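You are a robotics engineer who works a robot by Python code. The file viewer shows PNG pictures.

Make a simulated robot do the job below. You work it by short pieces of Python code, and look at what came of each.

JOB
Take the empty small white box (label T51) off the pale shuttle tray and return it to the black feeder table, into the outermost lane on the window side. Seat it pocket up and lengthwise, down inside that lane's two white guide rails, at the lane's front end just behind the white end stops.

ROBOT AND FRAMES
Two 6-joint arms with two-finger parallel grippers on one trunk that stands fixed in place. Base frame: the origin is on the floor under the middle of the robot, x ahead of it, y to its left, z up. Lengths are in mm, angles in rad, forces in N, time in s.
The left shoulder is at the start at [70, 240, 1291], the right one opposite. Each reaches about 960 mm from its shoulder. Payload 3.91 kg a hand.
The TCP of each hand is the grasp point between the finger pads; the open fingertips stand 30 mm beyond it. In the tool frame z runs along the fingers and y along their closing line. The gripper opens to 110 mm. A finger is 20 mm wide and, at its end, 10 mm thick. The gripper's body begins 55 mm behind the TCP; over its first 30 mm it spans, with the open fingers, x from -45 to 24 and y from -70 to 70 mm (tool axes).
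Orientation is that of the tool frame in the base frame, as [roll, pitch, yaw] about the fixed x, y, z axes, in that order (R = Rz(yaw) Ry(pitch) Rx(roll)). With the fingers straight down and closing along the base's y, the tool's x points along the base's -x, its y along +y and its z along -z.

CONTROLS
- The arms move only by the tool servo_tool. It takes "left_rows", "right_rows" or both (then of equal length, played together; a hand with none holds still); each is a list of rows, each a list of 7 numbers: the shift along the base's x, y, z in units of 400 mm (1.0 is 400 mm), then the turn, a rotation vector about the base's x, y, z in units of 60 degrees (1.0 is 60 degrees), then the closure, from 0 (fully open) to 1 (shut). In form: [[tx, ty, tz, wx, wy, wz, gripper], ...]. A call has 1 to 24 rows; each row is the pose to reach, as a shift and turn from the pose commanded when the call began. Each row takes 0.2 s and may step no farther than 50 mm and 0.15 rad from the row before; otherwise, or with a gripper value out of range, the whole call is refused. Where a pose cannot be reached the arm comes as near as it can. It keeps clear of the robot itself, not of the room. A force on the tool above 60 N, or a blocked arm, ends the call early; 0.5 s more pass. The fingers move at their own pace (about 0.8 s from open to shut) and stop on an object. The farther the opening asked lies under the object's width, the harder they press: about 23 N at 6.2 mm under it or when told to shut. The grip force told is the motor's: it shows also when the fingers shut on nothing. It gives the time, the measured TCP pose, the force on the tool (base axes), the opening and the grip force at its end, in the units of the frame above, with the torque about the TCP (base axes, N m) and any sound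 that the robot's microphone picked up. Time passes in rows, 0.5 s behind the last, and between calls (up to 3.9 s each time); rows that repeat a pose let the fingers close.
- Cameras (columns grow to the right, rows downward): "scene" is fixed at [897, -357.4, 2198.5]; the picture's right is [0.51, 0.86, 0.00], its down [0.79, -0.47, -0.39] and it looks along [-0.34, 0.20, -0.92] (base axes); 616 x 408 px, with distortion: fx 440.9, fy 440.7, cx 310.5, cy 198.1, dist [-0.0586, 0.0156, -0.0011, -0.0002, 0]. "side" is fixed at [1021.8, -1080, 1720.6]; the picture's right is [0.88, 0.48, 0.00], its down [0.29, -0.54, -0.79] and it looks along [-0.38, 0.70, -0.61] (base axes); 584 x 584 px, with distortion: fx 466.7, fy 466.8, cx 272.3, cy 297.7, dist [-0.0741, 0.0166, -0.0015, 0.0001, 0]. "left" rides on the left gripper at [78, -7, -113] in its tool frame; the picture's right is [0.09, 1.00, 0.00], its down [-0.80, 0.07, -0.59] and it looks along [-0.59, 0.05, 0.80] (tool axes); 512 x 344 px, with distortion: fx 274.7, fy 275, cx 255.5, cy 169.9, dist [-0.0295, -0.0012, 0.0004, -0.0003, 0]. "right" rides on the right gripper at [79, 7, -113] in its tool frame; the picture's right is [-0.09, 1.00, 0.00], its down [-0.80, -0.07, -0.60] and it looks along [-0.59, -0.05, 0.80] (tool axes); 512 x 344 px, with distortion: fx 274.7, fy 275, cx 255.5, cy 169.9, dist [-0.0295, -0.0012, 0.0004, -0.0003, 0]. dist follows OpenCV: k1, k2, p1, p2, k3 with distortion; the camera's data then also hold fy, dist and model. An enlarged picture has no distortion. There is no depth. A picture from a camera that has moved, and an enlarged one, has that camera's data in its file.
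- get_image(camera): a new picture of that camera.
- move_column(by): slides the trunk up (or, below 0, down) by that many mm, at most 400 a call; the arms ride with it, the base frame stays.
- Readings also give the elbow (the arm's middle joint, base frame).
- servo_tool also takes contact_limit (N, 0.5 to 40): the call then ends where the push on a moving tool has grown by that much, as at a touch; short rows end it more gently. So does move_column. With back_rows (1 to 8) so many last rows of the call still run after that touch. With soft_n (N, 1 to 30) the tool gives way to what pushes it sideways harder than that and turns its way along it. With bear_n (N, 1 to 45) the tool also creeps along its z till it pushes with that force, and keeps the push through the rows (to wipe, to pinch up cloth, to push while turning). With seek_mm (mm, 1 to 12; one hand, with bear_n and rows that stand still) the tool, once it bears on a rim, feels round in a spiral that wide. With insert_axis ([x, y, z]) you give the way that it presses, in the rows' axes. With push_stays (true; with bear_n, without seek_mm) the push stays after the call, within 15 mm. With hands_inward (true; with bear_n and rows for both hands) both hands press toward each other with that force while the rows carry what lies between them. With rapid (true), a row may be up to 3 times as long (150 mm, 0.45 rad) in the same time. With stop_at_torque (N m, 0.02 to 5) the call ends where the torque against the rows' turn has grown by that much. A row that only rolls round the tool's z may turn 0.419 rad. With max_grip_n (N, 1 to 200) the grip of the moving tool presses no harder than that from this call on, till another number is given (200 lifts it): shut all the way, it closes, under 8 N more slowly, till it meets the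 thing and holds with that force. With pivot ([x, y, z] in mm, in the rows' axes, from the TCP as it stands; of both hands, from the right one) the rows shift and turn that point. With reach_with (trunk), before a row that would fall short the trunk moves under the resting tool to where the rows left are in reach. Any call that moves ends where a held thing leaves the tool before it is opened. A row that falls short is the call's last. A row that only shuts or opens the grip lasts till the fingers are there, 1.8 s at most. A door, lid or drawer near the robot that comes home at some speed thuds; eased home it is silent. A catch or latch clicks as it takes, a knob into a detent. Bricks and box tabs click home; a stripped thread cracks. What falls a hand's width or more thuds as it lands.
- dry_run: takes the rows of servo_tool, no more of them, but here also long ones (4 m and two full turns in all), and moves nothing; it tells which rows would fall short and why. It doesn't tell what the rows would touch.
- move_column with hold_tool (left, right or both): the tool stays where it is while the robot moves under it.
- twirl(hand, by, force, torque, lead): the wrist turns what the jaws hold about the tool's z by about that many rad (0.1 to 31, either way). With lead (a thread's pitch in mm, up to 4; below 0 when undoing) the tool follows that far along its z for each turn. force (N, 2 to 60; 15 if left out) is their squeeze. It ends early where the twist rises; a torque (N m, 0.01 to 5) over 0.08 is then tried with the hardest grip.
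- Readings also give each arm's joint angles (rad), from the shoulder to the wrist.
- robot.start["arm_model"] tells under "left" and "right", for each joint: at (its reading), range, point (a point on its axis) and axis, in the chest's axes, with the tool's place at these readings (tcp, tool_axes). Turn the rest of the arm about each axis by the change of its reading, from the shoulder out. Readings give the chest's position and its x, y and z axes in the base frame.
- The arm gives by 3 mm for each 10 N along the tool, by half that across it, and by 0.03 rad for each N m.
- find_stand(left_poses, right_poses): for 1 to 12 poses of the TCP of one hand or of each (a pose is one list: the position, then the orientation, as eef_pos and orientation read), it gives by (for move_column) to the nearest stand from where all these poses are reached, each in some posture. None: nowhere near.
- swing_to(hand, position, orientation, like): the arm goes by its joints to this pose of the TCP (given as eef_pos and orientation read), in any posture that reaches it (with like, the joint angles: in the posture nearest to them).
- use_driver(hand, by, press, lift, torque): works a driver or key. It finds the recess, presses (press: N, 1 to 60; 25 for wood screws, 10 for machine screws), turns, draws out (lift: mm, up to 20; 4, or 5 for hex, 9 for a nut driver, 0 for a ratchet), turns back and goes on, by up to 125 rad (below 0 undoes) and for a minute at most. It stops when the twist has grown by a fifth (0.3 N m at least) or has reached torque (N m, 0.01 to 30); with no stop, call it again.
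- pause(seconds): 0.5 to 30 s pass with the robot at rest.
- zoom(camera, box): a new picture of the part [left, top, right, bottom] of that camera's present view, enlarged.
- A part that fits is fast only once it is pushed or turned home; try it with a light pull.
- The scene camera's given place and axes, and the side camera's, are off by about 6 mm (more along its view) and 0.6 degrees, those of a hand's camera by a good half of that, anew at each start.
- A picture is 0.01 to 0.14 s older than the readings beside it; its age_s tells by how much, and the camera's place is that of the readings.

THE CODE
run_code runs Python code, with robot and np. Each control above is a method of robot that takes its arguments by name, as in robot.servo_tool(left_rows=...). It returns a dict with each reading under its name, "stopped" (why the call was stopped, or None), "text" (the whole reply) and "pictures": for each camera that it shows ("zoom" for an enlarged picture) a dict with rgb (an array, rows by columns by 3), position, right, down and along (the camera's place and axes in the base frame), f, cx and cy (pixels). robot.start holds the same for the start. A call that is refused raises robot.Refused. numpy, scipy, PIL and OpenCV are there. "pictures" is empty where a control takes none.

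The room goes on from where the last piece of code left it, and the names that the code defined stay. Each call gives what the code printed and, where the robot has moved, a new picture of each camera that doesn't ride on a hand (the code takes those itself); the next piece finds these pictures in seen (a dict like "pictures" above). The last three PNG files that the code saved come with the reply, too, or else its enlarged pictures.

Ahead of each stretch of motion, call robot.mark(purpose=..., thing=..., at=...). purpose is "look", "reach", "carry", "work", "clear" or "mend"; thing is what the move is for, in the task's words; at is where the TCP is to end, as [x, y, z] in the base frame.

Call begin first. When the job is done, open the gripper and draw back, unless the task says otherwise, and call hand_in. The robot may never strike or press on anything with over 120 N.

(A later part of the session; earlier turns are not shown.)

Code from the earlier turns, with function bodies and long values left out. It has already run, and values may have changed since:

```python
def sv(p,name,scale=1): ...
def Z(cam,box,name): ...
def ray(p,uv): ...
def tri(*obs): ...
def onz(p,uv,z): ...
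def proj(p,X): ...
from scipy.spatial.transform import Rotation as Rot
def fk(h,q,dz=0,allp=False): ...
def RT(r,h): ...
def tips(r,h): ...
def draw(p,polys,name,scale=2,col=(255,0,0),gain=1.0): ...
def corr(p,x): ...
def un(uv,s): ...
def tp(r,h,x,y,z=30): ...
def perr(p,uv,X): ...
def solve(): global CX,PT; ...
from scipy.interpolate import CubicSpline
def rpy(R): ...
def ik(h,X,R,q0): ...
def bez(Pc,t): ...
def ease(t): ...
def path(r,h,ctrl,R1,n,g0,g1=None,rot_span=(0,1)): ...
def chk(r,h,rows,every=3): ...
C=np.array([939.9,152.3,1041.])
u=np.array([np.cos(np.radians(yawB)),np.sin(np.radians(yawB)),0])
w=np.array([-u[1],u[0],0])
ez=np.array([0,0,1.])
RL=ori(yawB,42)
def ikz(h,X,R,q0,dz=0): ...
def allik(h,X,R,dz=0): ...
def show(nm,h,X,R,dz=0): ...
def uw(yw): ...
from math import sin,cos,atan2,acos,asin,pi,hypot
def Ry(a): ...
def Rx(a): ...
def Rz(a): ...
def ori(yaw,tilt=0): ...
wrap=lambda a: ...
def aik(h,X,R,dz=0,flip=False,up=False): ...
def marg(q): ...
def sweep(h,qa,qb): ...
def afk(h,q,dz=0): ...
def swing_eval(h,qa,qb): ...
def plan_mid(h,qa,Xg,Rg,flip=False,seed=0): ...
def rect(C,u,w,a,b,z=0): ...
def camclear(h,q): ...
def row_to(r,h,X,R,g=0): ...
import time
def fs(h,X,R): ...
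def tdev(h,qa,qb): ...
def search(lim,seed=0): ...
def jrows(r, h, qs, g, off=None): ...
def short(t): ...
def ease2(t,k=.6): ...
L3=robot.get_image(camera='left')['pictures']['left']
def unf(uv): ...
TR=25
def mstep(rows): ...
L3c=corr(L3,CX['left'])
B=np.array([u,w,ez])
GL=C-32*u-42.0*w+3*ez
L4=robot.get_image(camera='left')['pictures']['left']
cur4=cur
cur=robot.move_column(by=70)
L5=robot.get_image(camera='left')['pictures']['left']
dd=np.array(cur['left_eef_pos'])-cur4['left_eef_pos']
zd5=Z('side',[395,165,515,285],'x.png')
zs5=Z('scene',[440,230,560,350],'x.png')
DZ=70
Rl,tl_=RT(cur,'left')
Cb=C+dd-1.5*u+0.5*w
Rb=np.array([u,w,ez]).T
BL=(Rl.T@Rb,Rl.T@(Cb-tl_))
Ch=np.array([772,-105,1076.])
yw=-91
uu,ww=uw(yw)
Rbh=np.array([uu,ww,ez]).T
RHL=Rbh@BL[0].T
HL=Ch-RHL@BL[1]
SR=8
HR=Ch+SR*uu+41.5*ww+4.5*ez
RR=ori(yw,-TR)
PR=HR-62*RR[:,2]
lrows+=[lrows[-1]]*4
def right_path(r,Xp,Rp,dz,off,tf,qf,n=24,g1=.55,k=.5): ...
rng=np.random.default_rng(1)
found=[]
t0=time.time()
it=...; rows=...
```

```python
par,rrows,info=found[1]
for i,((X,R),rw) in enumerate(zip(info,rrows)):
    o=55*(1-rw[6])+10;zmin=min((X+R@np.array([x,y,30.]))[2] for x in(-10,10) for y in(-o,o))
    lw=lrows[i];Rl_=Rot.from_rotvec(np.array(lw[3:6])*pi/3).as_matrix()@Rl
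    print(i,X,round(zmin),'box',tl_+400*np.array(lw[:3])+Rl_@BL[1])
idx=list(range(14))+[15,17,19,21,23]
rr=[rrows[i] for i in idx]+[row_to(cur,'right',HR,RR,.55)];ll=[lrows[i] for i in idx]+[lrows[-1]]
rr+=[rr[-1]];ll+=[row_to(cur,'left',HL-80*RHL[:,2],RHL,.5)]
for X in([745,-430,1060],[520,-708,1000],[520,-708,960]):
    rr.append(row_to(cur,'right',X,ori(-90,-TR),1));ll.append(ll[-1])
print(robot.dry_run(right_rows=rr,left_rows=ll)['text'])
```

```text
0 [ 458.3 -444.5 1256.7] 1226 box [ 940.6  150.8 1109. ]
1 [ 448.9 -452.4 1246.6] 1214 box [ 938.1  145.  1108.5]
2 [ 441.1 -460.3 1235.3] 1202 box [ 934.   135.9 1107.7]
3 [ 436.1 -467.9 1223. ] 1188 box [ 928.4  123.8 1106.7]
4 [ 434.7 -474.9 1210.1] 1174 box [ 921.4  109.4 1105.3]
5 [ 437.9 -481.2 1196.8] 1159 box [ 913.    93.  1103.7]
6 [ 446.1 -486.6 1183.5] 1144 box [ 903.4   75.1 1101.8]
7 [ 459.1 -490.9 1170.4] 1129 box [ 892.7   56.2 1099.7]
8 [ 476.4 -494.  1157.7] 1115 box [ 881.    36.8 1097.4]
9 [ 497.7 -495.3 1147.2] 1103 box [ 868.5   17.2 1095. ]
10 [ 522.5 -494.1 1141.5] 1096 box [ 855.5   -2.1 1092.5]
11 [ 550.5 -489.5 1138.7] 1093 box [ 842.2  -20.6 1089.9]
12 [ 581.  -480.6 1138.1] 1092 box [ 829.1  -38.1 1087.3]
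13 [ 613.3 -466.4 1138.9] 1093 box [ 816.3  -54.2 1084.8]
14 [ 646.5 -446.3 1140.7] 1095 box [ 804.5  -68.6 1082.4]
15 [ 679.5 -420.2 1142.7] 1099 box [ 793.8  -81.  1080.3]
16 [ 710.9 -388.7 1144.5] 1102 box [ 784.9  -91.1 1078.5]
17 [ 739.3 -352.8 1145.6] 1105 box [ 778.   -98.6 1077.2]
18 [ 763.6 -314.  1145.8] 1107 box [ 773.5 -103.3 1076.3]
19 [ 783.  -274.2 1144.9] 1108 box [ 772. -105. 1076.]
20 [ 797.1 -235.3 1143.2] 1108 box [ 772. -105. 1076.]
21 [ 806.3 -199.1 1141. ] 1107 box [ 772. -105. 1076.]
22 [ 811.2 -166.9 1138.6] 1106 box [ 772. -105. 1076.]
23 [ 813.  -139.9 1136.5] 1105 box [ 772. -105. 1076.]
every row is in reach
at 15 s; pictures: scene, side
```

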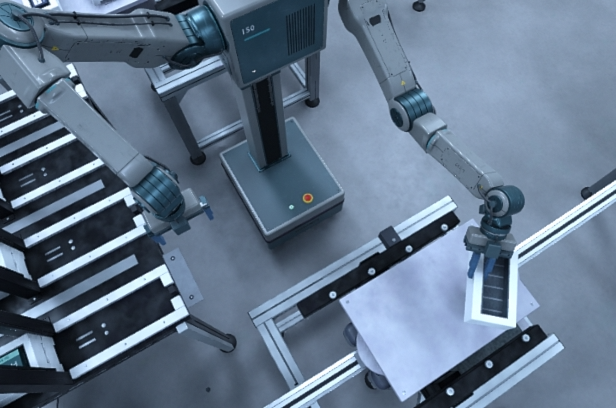

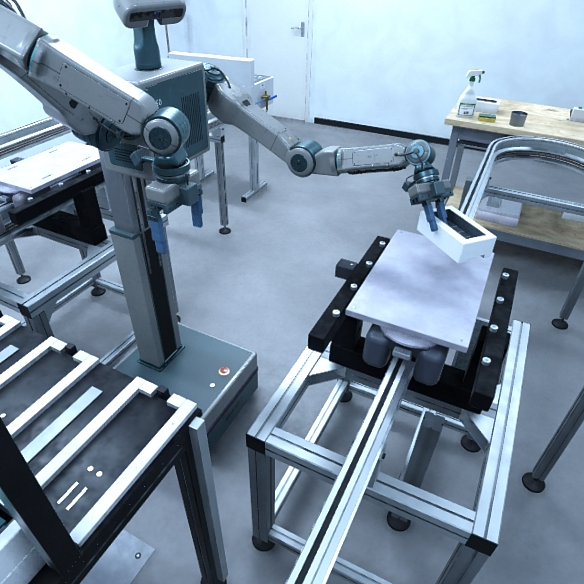

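```python
robot.mark(purpose='carry',thing='small white box T51',at=HL.tolist())
cur=robot.servo_tool(left_rows=lrows,right_rows=rrows);print(cur['text']);cur6=cur
def boxpose(r,h,BB):
    R,t=RT(r,h);return R@BB[0],t+R@BB[1]
def boxpolys(Rb,Cb,full=False):
    f=lambda a,b,z:np.array([Cb+Rb@np.array([s*a,t*b,z]) for s,t in[(-1,-1),(-1,1),(1,1),(1,-1)]])
    return [f(97,53.5,0),f(79.5,33.5,0)]+([f(97,53.5,-60)] if full else [])
Rb,Cb=boxpose(cur,'left',BL);print(Cb,np.degrees(rpy(Rb)))
R6=robot.get_image(camera='right')['pictures']['right'];L6=robot.get_image(camera='left')['pictures']['left']
def ZZ(cam,X,half):
    uv=proj(corr(seen[cam],CX[cam]),X)[0];return robot.zoom(camera=cam,box=[int(uv[0]-half),int(uv[1]-half),int(uv[0]+half),int(uv[1]+half)])['pictures']['zoom']
zd6=ZZ('side',Cb+30*ez,70)
draw(corr(R6,CX['right']),boxpolys(Rb,Cb),'a.png',3,gain=1.2);draw(corr(L6,CX['left']),boxpolys(Rb,Cb),'b.png',2);draw(corr(zd6,CX['side']),boxpolys(Rb,Cb),'c.png',2)
```

```text
time: 20.8
left_eef_pos: [728.3, -70.3, 1081.5]
left_orientation: [3.138, 0.737, 1.553]
left_ft_force: [-0.6, 0.1, -2.3]
left_torque: [0.05, 0.04, -0.01]
left_opening: 23.7
left_grip_force: 22.8
left_joint angles: [0.874, -0.298, 0.0, 1.014, -2.608, 1.716, 1.901]
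left_elbow: [386.0, 119.0, 1126.9]
right_eef_pos: [810.6, -139.1, 1138.3]
right_orientation: [-3.14, -0.432, 1.548]
right_ft_force: [-0.2, -0.4, 0.3]
right_torque: [-0.01, -0.02, -0.02]
right_opening: 51.2
right_grip_force: 0.1
right_joint angles: [1.173, -0.031, 0.0, 0.717, -2.707, 1.838, -1.393]
right_elbow: [455.8, -224.9, 1219.7]
left joints allow a turn about the tool's z of: [4.887, -1.047]
right joints allow a turn about the tool's z of: [4.363, -1.571]
trunk travel left (down, up): [-856.0, 84.0]
chest position: [7.3, -0.9, 1360.6]
chest axes: [[1.0, 0.0001, -0.0047], [-0.0001, 1.0, 0.0006], [0.0047, -0.0006, 1.0]]
[ 770.4 -103.4 1077.9] [  0.2  -0.5 -90.8]
at 21 s; pictures: scene, side, a.png, b.png, c.png
```

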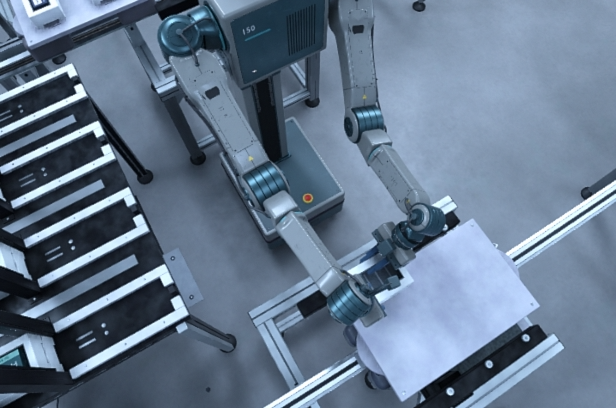

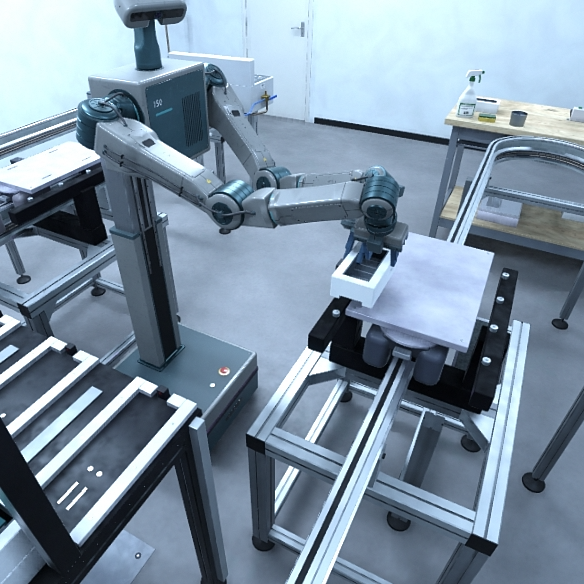

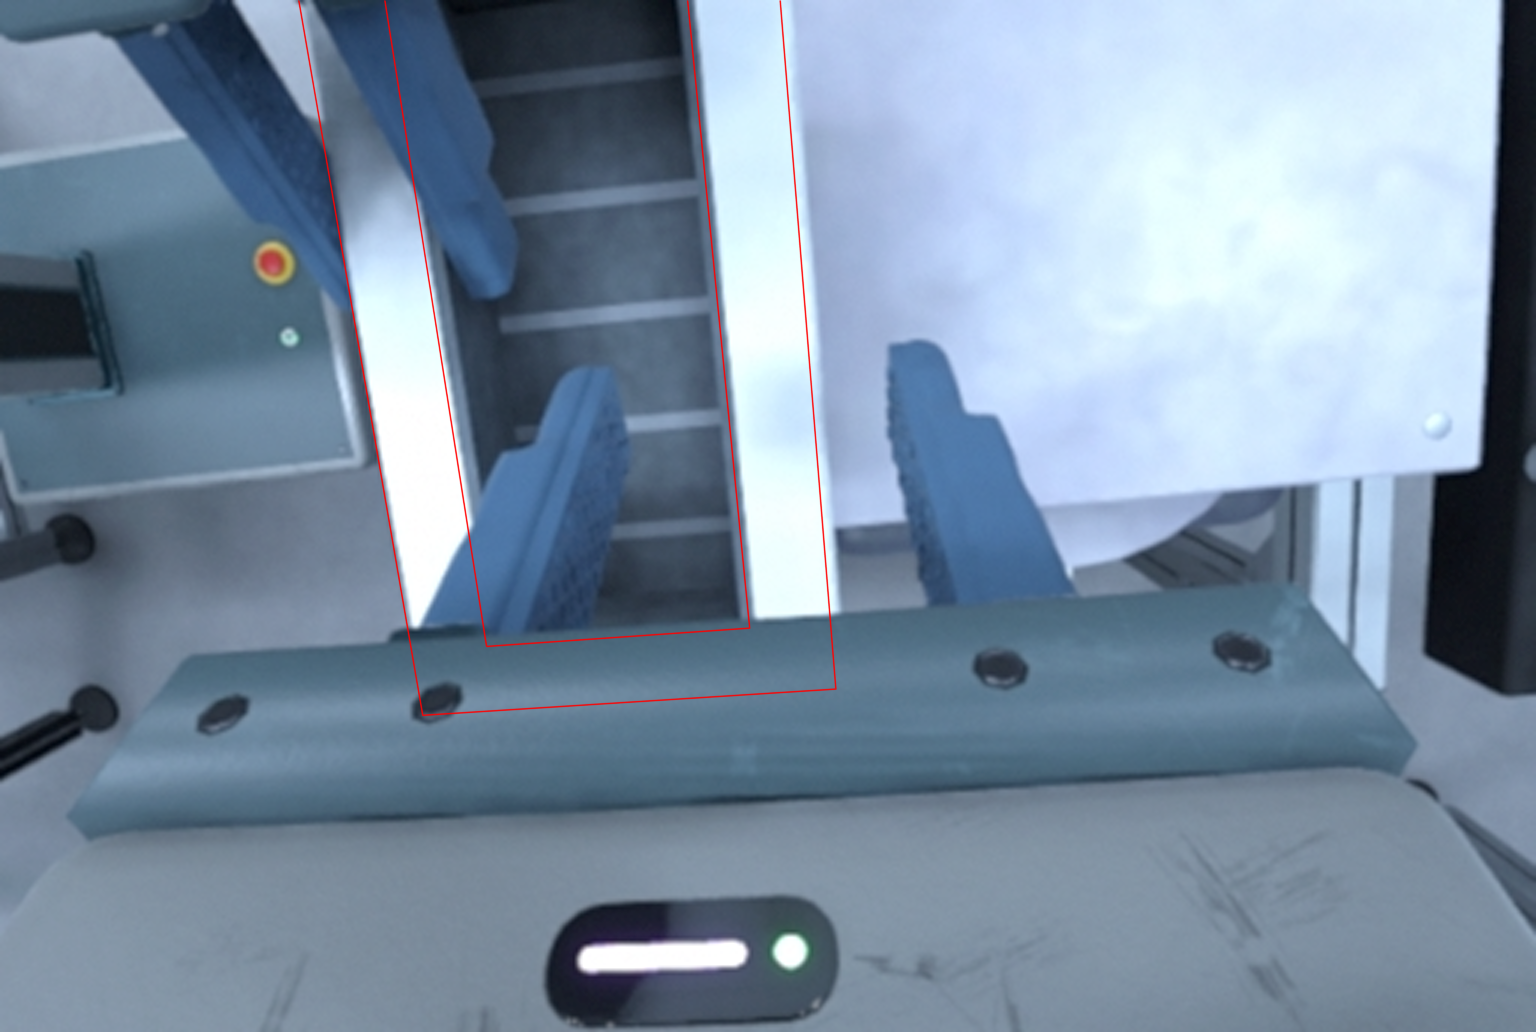

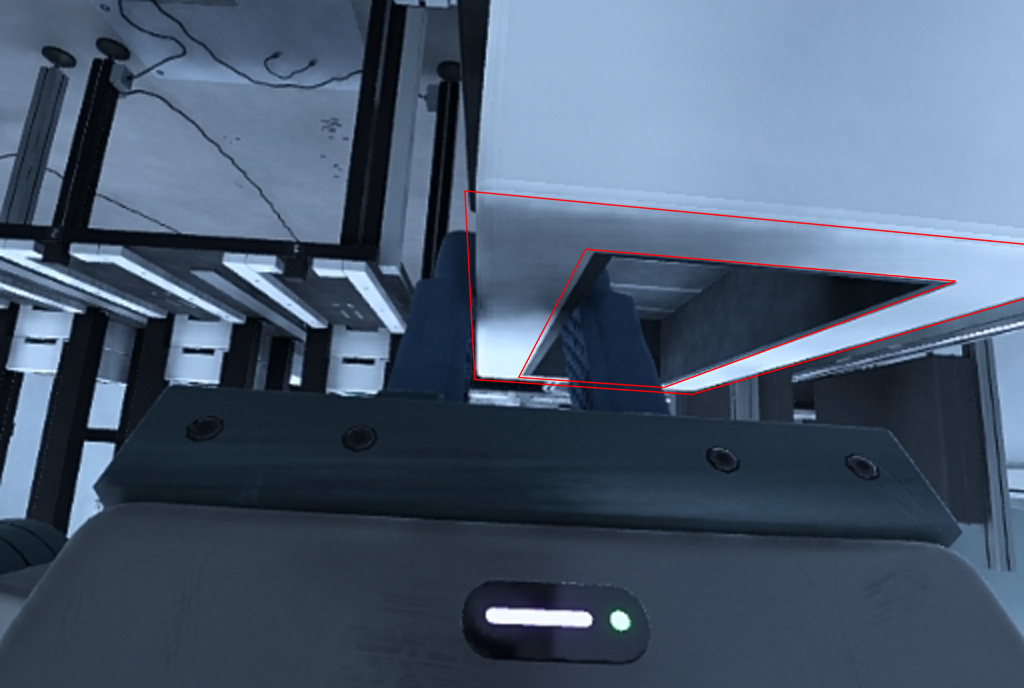

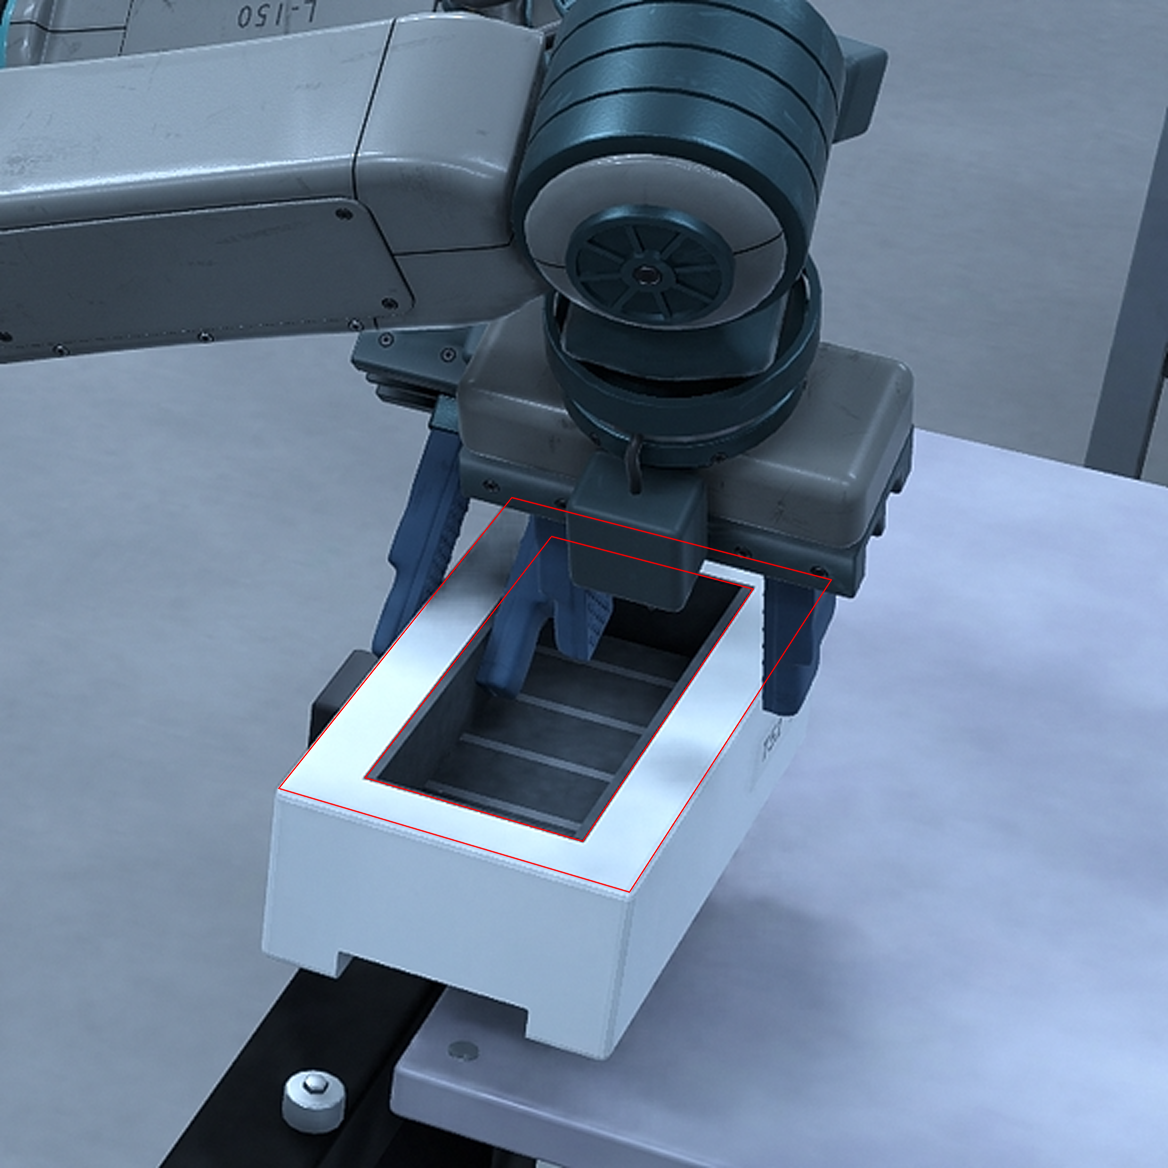

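```python
HR=Cb+Rb@np.array([SR,42.6,4.5]);RRg=Rb@ori(0,-TR)
rows=path(cur,'right',[HR],RRg,7,.55);rows+=[rows[-1][:6]+[1.0]]*2
print(HR,robot.dry_run(right_rows=rows)['text'])
robot.mark(purpose='reach',thing='small white box T51',at=HR.tolist())
cur=robot.servo_tool(right_rows=rows);print(cur['text']);cur7=cur
Rb,Cb=boxpose(cur,'left',BL);print(Cb,np.degrees(rpy(Rb)))
Rr,tr_=RT(cur,'right');BR=(Rr.T@Rb,Rr.T@(Cb-tr_));print('tcp in box',Rb.T@(tr_-Cb))
R7=robot.get_image(camera='right')['pictures']['right']
zd7=ZZ('side',Cb+10*ez,60)
draw(corr(R7,CX['right']),boxpolys(Rb,Cb),'a.png',3,gain=1.2);draw(corr(zd7,CX['side']),boxpolys(Rb,Cb),'c.png',2)
```

```text
[ 812.9 -111.9 1082.7] every row is in reach
time: 24.3
left_eef_pos: [728.2, -70.7, 1081.5]
left_orientation: [3.138, 0.737, 1.552]
left_ft_force: [0.0, -2.3, -1.3]
left_mean force: [0.55, -0.74, -1.76]
left_torque: [0.06, 0.11, -0.04]
left_opening: 23.7
left_grip_force: 23.4
left_joint angles: [0.876, -0.3, 0.0, 1.012, -2.608, 1.716, 1.901]
left_elbow: [386.0, 119.0, 1126.9]
right_eef_pos: [813.8, -112.6, 1083.7]
right_orientation: [3.14, -0.427, 1.556]
right_ft_force: [-0.1, 2.7, 0.1]
right_mean force: [-0.7, 0.66, -0.21]
right_torque: [-0.02, -0.01, -0.11]
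right_opening: 23.9
right_grip_force: 23.2
right_joint angles: [1.143, -0.068, 0.0, 0.625, -2.738, 1.716, -1.426]
right_elbow: [450.2, -213.2, 1207.2]
right joints allow a turn about the tool's z of: [4.363, -1.571]
trunk travel left (down, up): [-856.0, 84.0]
chest position: [7.3, -0.7, 1360.6]
chest axes: [[1.0, 0.0, -0.0047], [0.0, 1.0, 0.0005], [0.0047, -0.0005, 1.0]]
[ 770.3 -103.8 1077.9] [  0.2  -0.5 -90.9]
tcp in box [ 8.2 43.6  5.5]
at 24 s; pictures: scene, side, a.png, c.png
```

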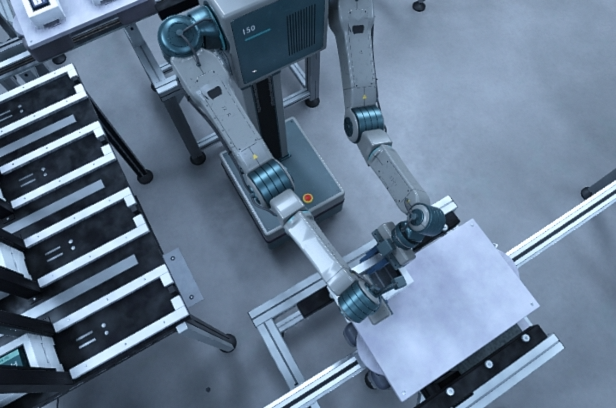

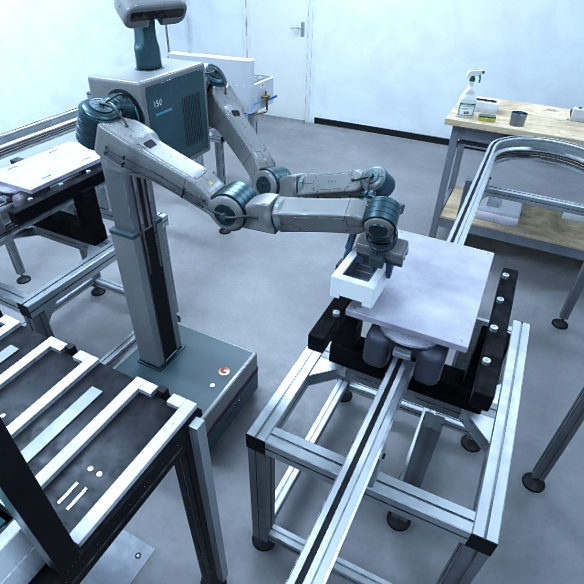

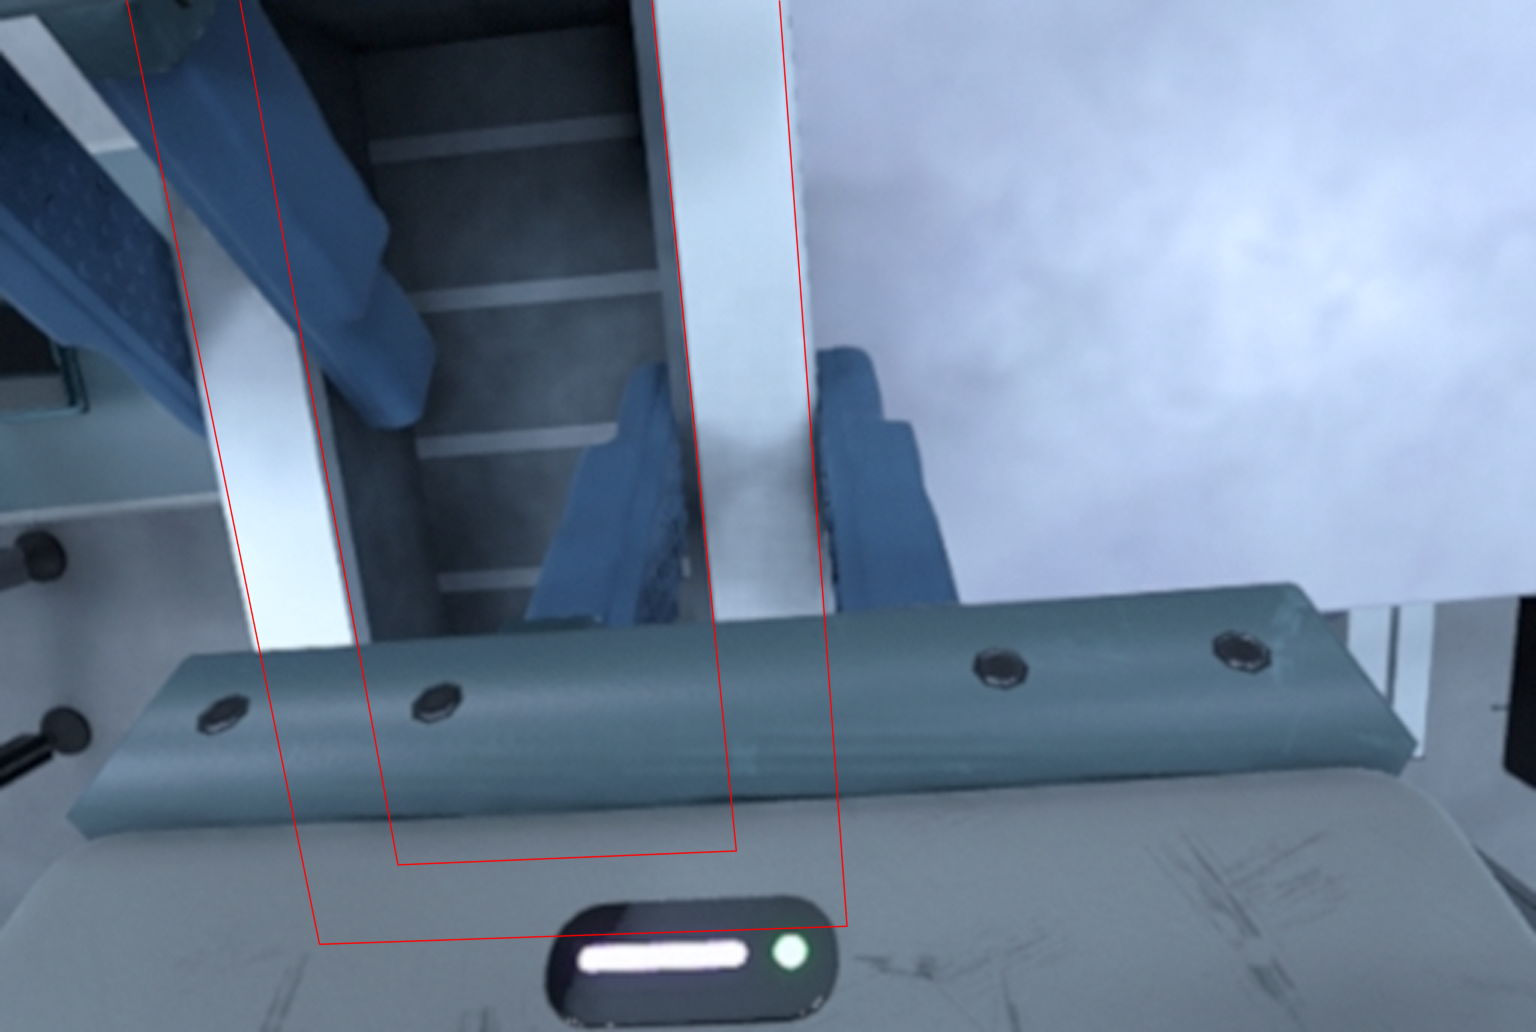

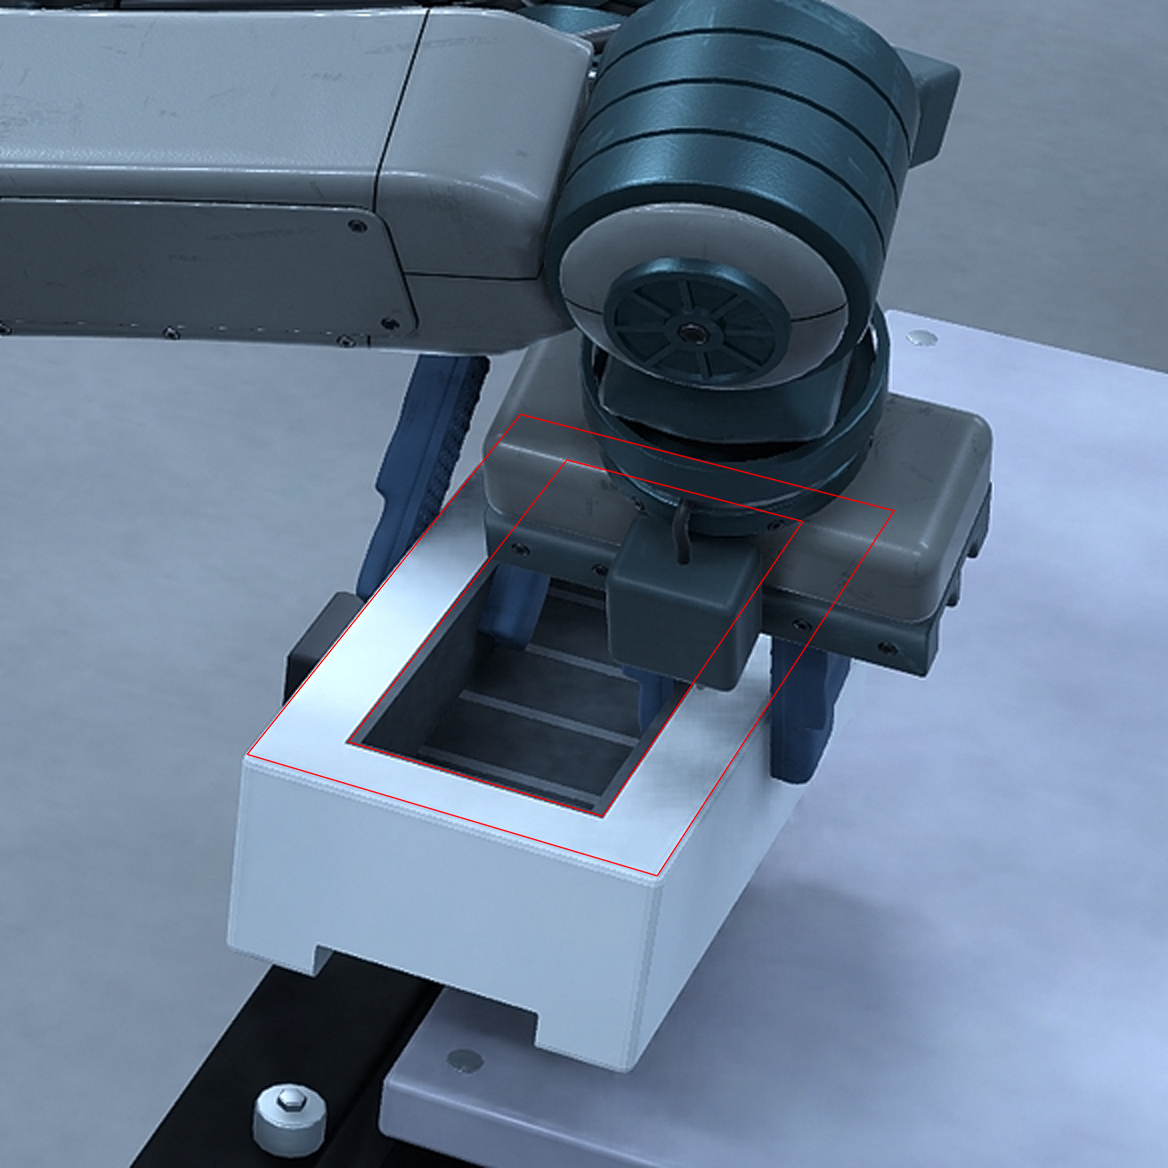

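```python
Rl,tl_=RT(cur,'left');OUT=tl_+np.array([0,105,80.])
rows=[[0,0,0,0,0,0,.56]]+path(cur,'left',[tl_+[0,35,55],OUT],Rl,8,.56)
dr=robot.dry_run(left_rows=rows)['text'];print(dr)
if 'every row' in dr:
    robot.mark(purpose='clear',thing='small white box T51',at=OUT.tolist())
    cur=robot.servo_tool(left_rows=rows);print(cur['text']);cur8=cur
Rb,Cb=boxpose(cur,'right',BR);print(Cb,np.degrees(rpy(Rb)))
R8=robot.get_image(camera='right')['pictures']['right'];L8=robot.get_image(camera='left')['pictures']['left']
zd8=ZZ('side',Cb-20*ez,49);zs8=ZZ('scene',Cb,50)
draw(corr(R8,CX['right']),boxpolys(Rb,Cb),'a.png',3,gain=1.2);draw(corr(L8,CX['left']),boxpolys(Rb,Cb),'b.png',3);draw(corr(zd8,CX['side']),boxpolys(Rb,Cb,True),'c.png',2)
```

```text
every row is in reach
time: 27.7
left_eef_pos: [727.5, 34.7, 1160.2]
left_orientation: [3.14, 0.737, 1.553]
left_ft_force: [1.2, 0.1, 0.3]
left_torque: [-0.03, -0.02, 0.01]
left_opening: 48.7
left_grip_force: 0.0
left_joint angles: [0.93, -0.138, 0.0, 1.187, -2.436, 1.939, 1.984]
left_elbow: [405.6, 183.4, 1133.9]
right_eef_pos: [813.7, -112.8, 1083.3]
right_orientation: [3.14, -0.431, 1.559]
right_ft_force: [-1.3, -1.1, -0.8]
right_torque: [-0.01, -0.08, 0.02]
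right_opening: 23.9
right_grip_force: 23.6
right_joint angles: [1.141, -0.068, 0.0, 0.625, -2.738, 1.716, -1.429]
right_elbow: [450.2, -213.2, 1207.2]
left joints allow a turn about the tool's z of: [4.887, -0.873]
trunk travel left (down, up): [-856.0, 84.0]
chest position: [6.1, -0.4, 1361.3]
chest axes: [[1.0, 0.0, -0.0048], [0.0, 1.0, 0.0002], [0.0048, -0.0002, 1.0]]
[ 770.2 -104.1 1077.6] [  0.2  -0.2 -90.7]
at 28 s; pictures: scene, side, a.png, b.png, c.png
```

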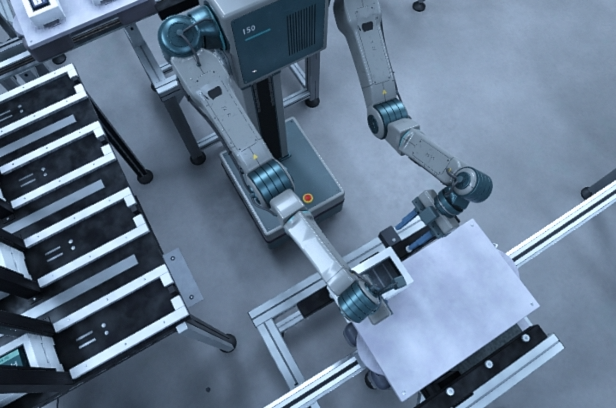

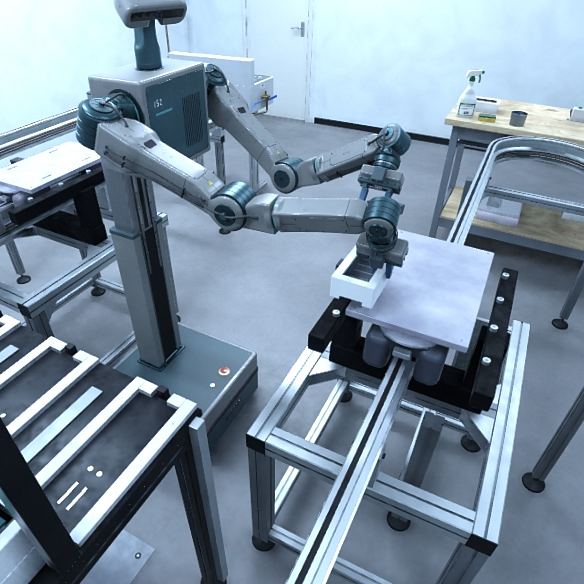

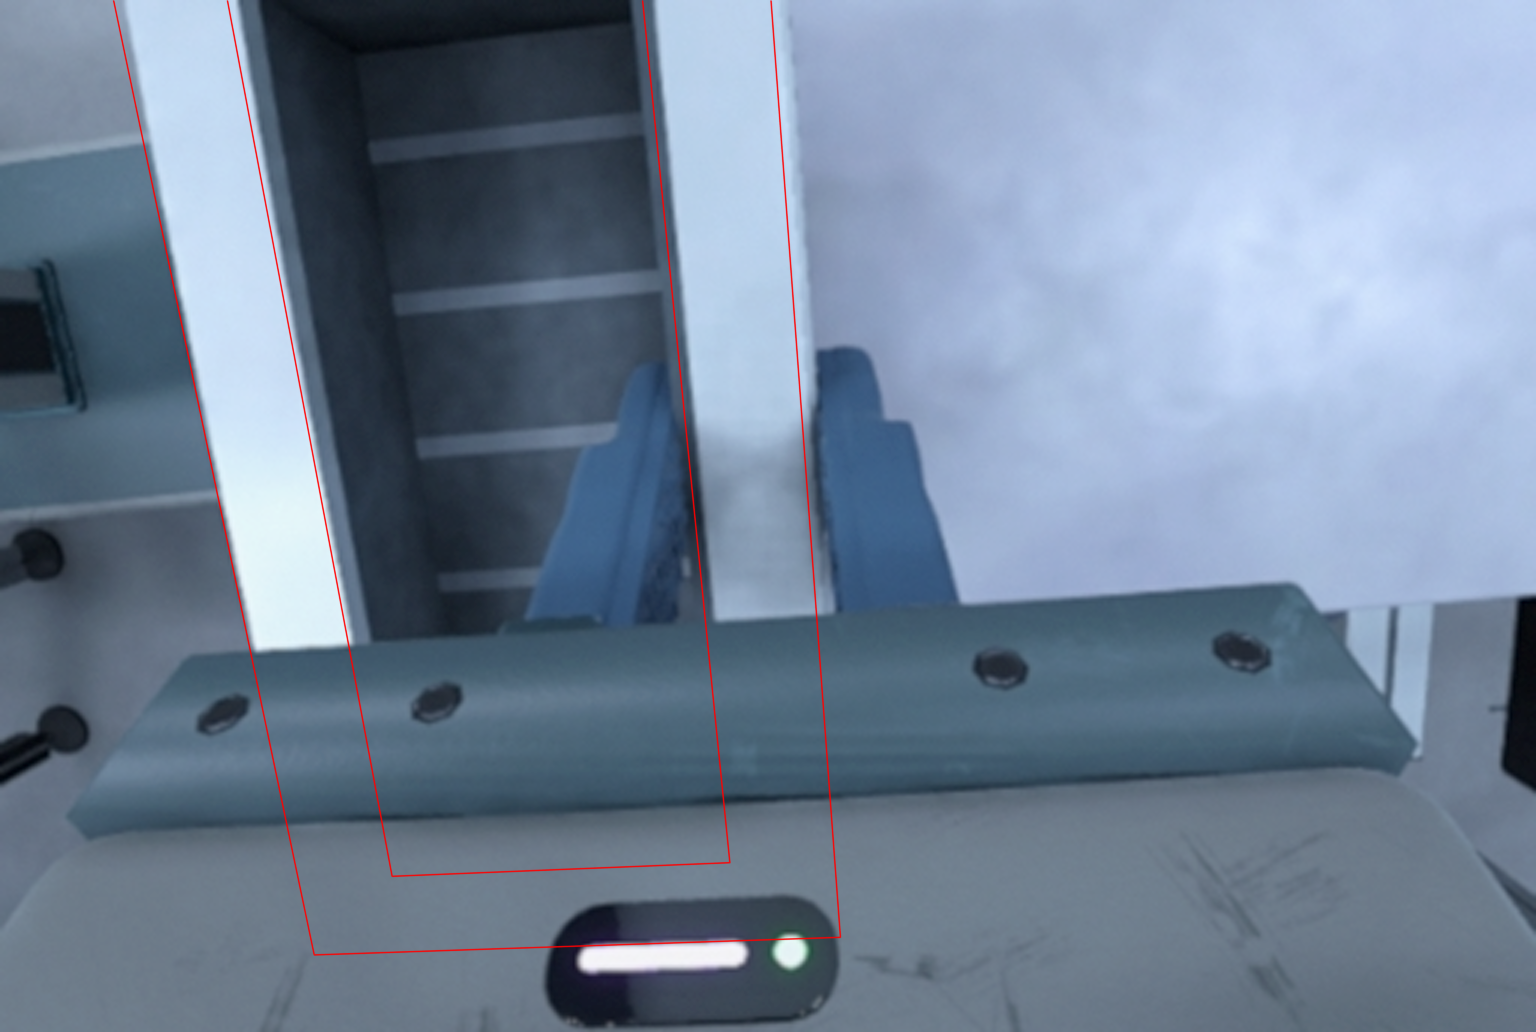

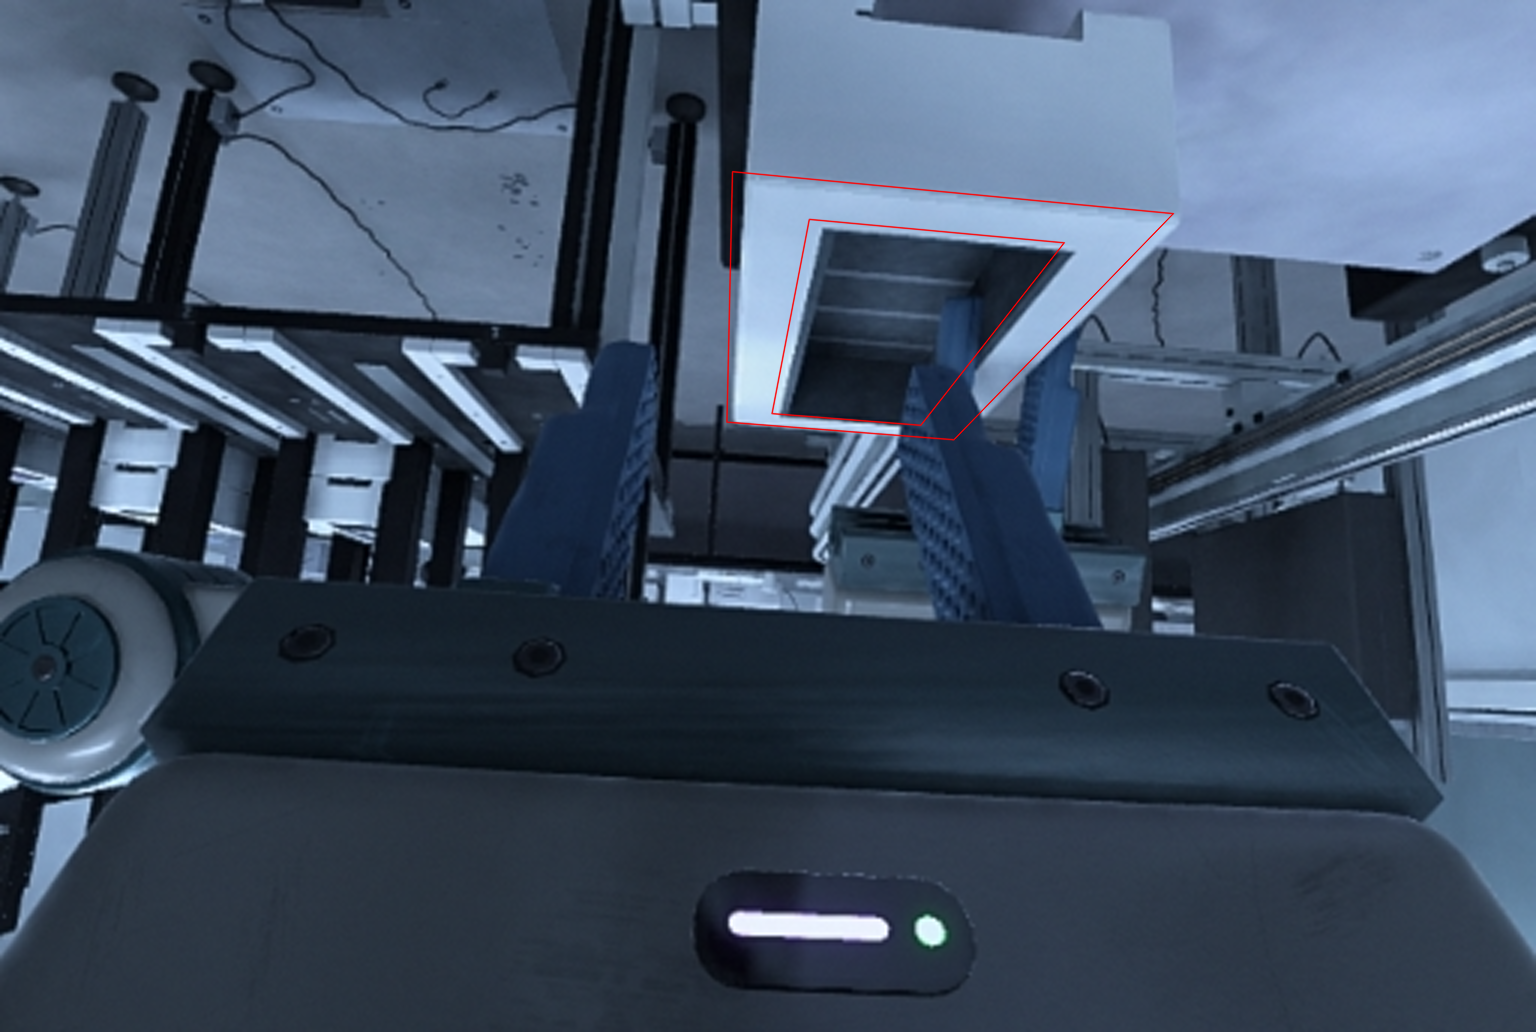

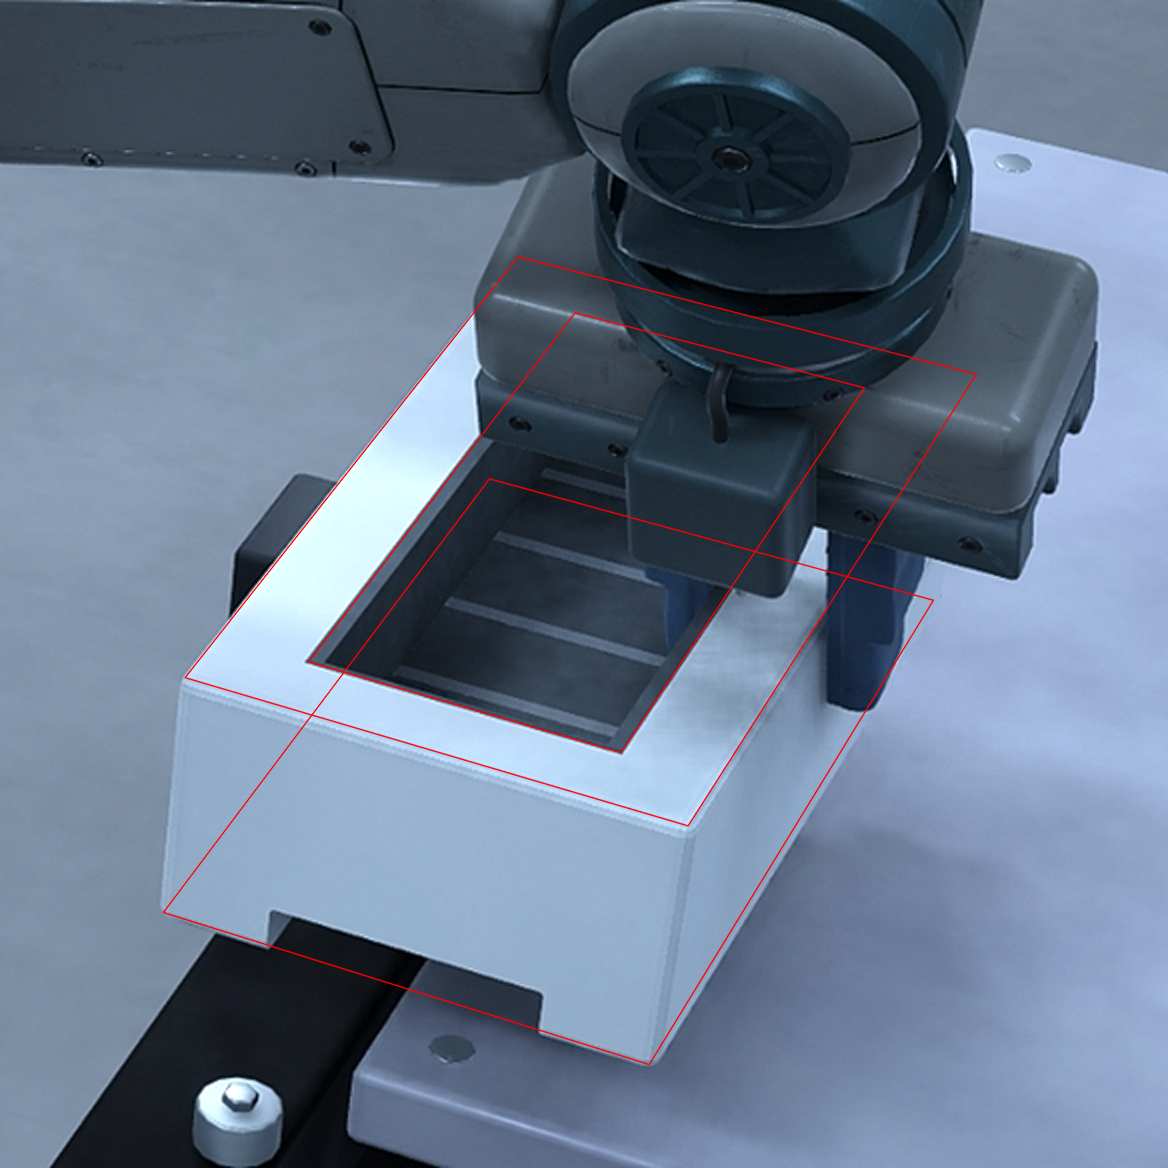

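```python
zsl=robot.zoom(camera='scene',box=[80,255,200,375])['pictures']['zoom'];zdl=robot.zoom(camera='side',box=[60,365,210,515])['pictures']['zoom']
Rt_b=ori(0,-24.9)            # tool axes in box frame
BR=(Rt_b.T,-Rt_b.T@np.array([8.0,42.8,5.3]))
def tool_for(Cb,Rb): 
    R=Rb@BR[0].T;return Cb-R@BR[1],R
Rlane=Rz(np.radians(-90.1));CH=np.array([477.4,-702,988.])
XH,RH=tool_for(CH,Rlane);Rr,tr_=RT(cur,'right')
rows=path(cur,'right',[[805,-400,1090],[620,-670,1045],XH],RH,23,1.0)
print(XH,mstep(rows))
for rw in rows[::2]:
    X=tr_+400*np.array(rw[:3]);print(X+RH@BR[1]-60*ez,aik('right',X,RH,DZ,True).round(2).tolist())
dr=robot.dry_run(right_rows=rows)['text'];print(dr)
if 'every row' in dr and mstep(rows)[0]<50:
    robot.mark(purpose='carry',thing='small white box T51',at=XH.tolist())
    cur=robot.servo_tool(right_rows=rows);print(cur['text']);cur9=cur
```

```text
[ 520.2 -710.1  993.3] (np.float64(45.5), np.float64(0.001))
[ 770.8 -108.6 1018.1] [1.18, -0.06, 0.0, 0.53, -2.73, 1.68, -1.46]
[ 769.2 -137.2 1018.5] [1.16, -0.02, 0.0, 0.56, -2.71, 1.71, -1.49]
[ 763.4 -189.1 1018.5] [1.14, 0.05, 0.0, 0.62, -2.68, 1.76, -1.53]
[ 750.4 -257.9 1016.8] [1.1, 0.15, 0.0, 0.68, -2.63, 1.81, -1.59]
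[ 727.9 -337.1 1012.5] [1.06, 0.27, 0.0, 0.72, -2.56, 1.86, -1.66]
[ 695.9 -420.2 1004.9] [1.02, 0.4, 0.0, 0.75, -2.49, 1.9, -1.74]
[ 655.7 -500.8  994.2] [0.97, 0.53, 0.0, 0.75, -2.42, 1.92, -1.84]
[ 610.3 -573.3  980.5] [0.91, 0.65, 0.0, 0.72, -2.35, 1.91, -1.95]
[ 563.9 -632.5  964.7] [0.85, 0.76, 0.0, 0.69, -2.29, 1.9, -2.05]
[ 521.3 -674.1  948.3] [0.78, 0.83, 0.0, 0.66, -2.22, 1.87, -2.12]
[ 489.7 -696.1  934.1] [0.7, 0.88, 0.0, 0.68, -2.15, 1.85, -2.16]
[ 477.4 -702.   928. ] [0.66, 0.9, 0.0, 0.69, -2.12, 1.84, -2.17]
every row is in reach
time: 33.5
left_eef_pos: [728.6, 33.1, 1161.4]
left_orientation: [3.142, 0.735, 1.554]
left_ft_force: [0.2, -0.1, -0.7]
left_torque: [-0.03, -0.01, 0.0]
left_opening: 48.7
left_grip_force: 0.3
left_joint angles: [0.932, -0.134, 0.0, 1.182, -2.433, 1.937, 1.983]
left_elbow: [407.8, 188.3, 1135.5]
right_eef_pos: [521.3, -709.9, 993.5]
right_orientation: [3.14, -0.431, 1.569]
right_ft_force: [0.1, 0.4, -0.2]
right_torque: [-0.02, -0.06, 0.01]
right_opening: 23.8
right_grip_force: 22.8
right_joint angles: [0.618, 0.923, 0.0, 0.757, -2.068, 1.845, -2.129]
right_elbow: [228.4, -570.1, 1173.0]
right joints allow a turn about the tool's z of: [5.061, -0.873]
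trunk travel left (down, up): [-856.0, 84.0]
chest position: [6.1, -2.9, 1360.8]
chest axes: [[1.0, 0.0, -0.0037], [0.0, 1.0, 0.0023], [0.0037, -0.0023, 1.0]]
at 34 s; pictures: scene, side, 176_zoom.png, 177_zoom.png
```

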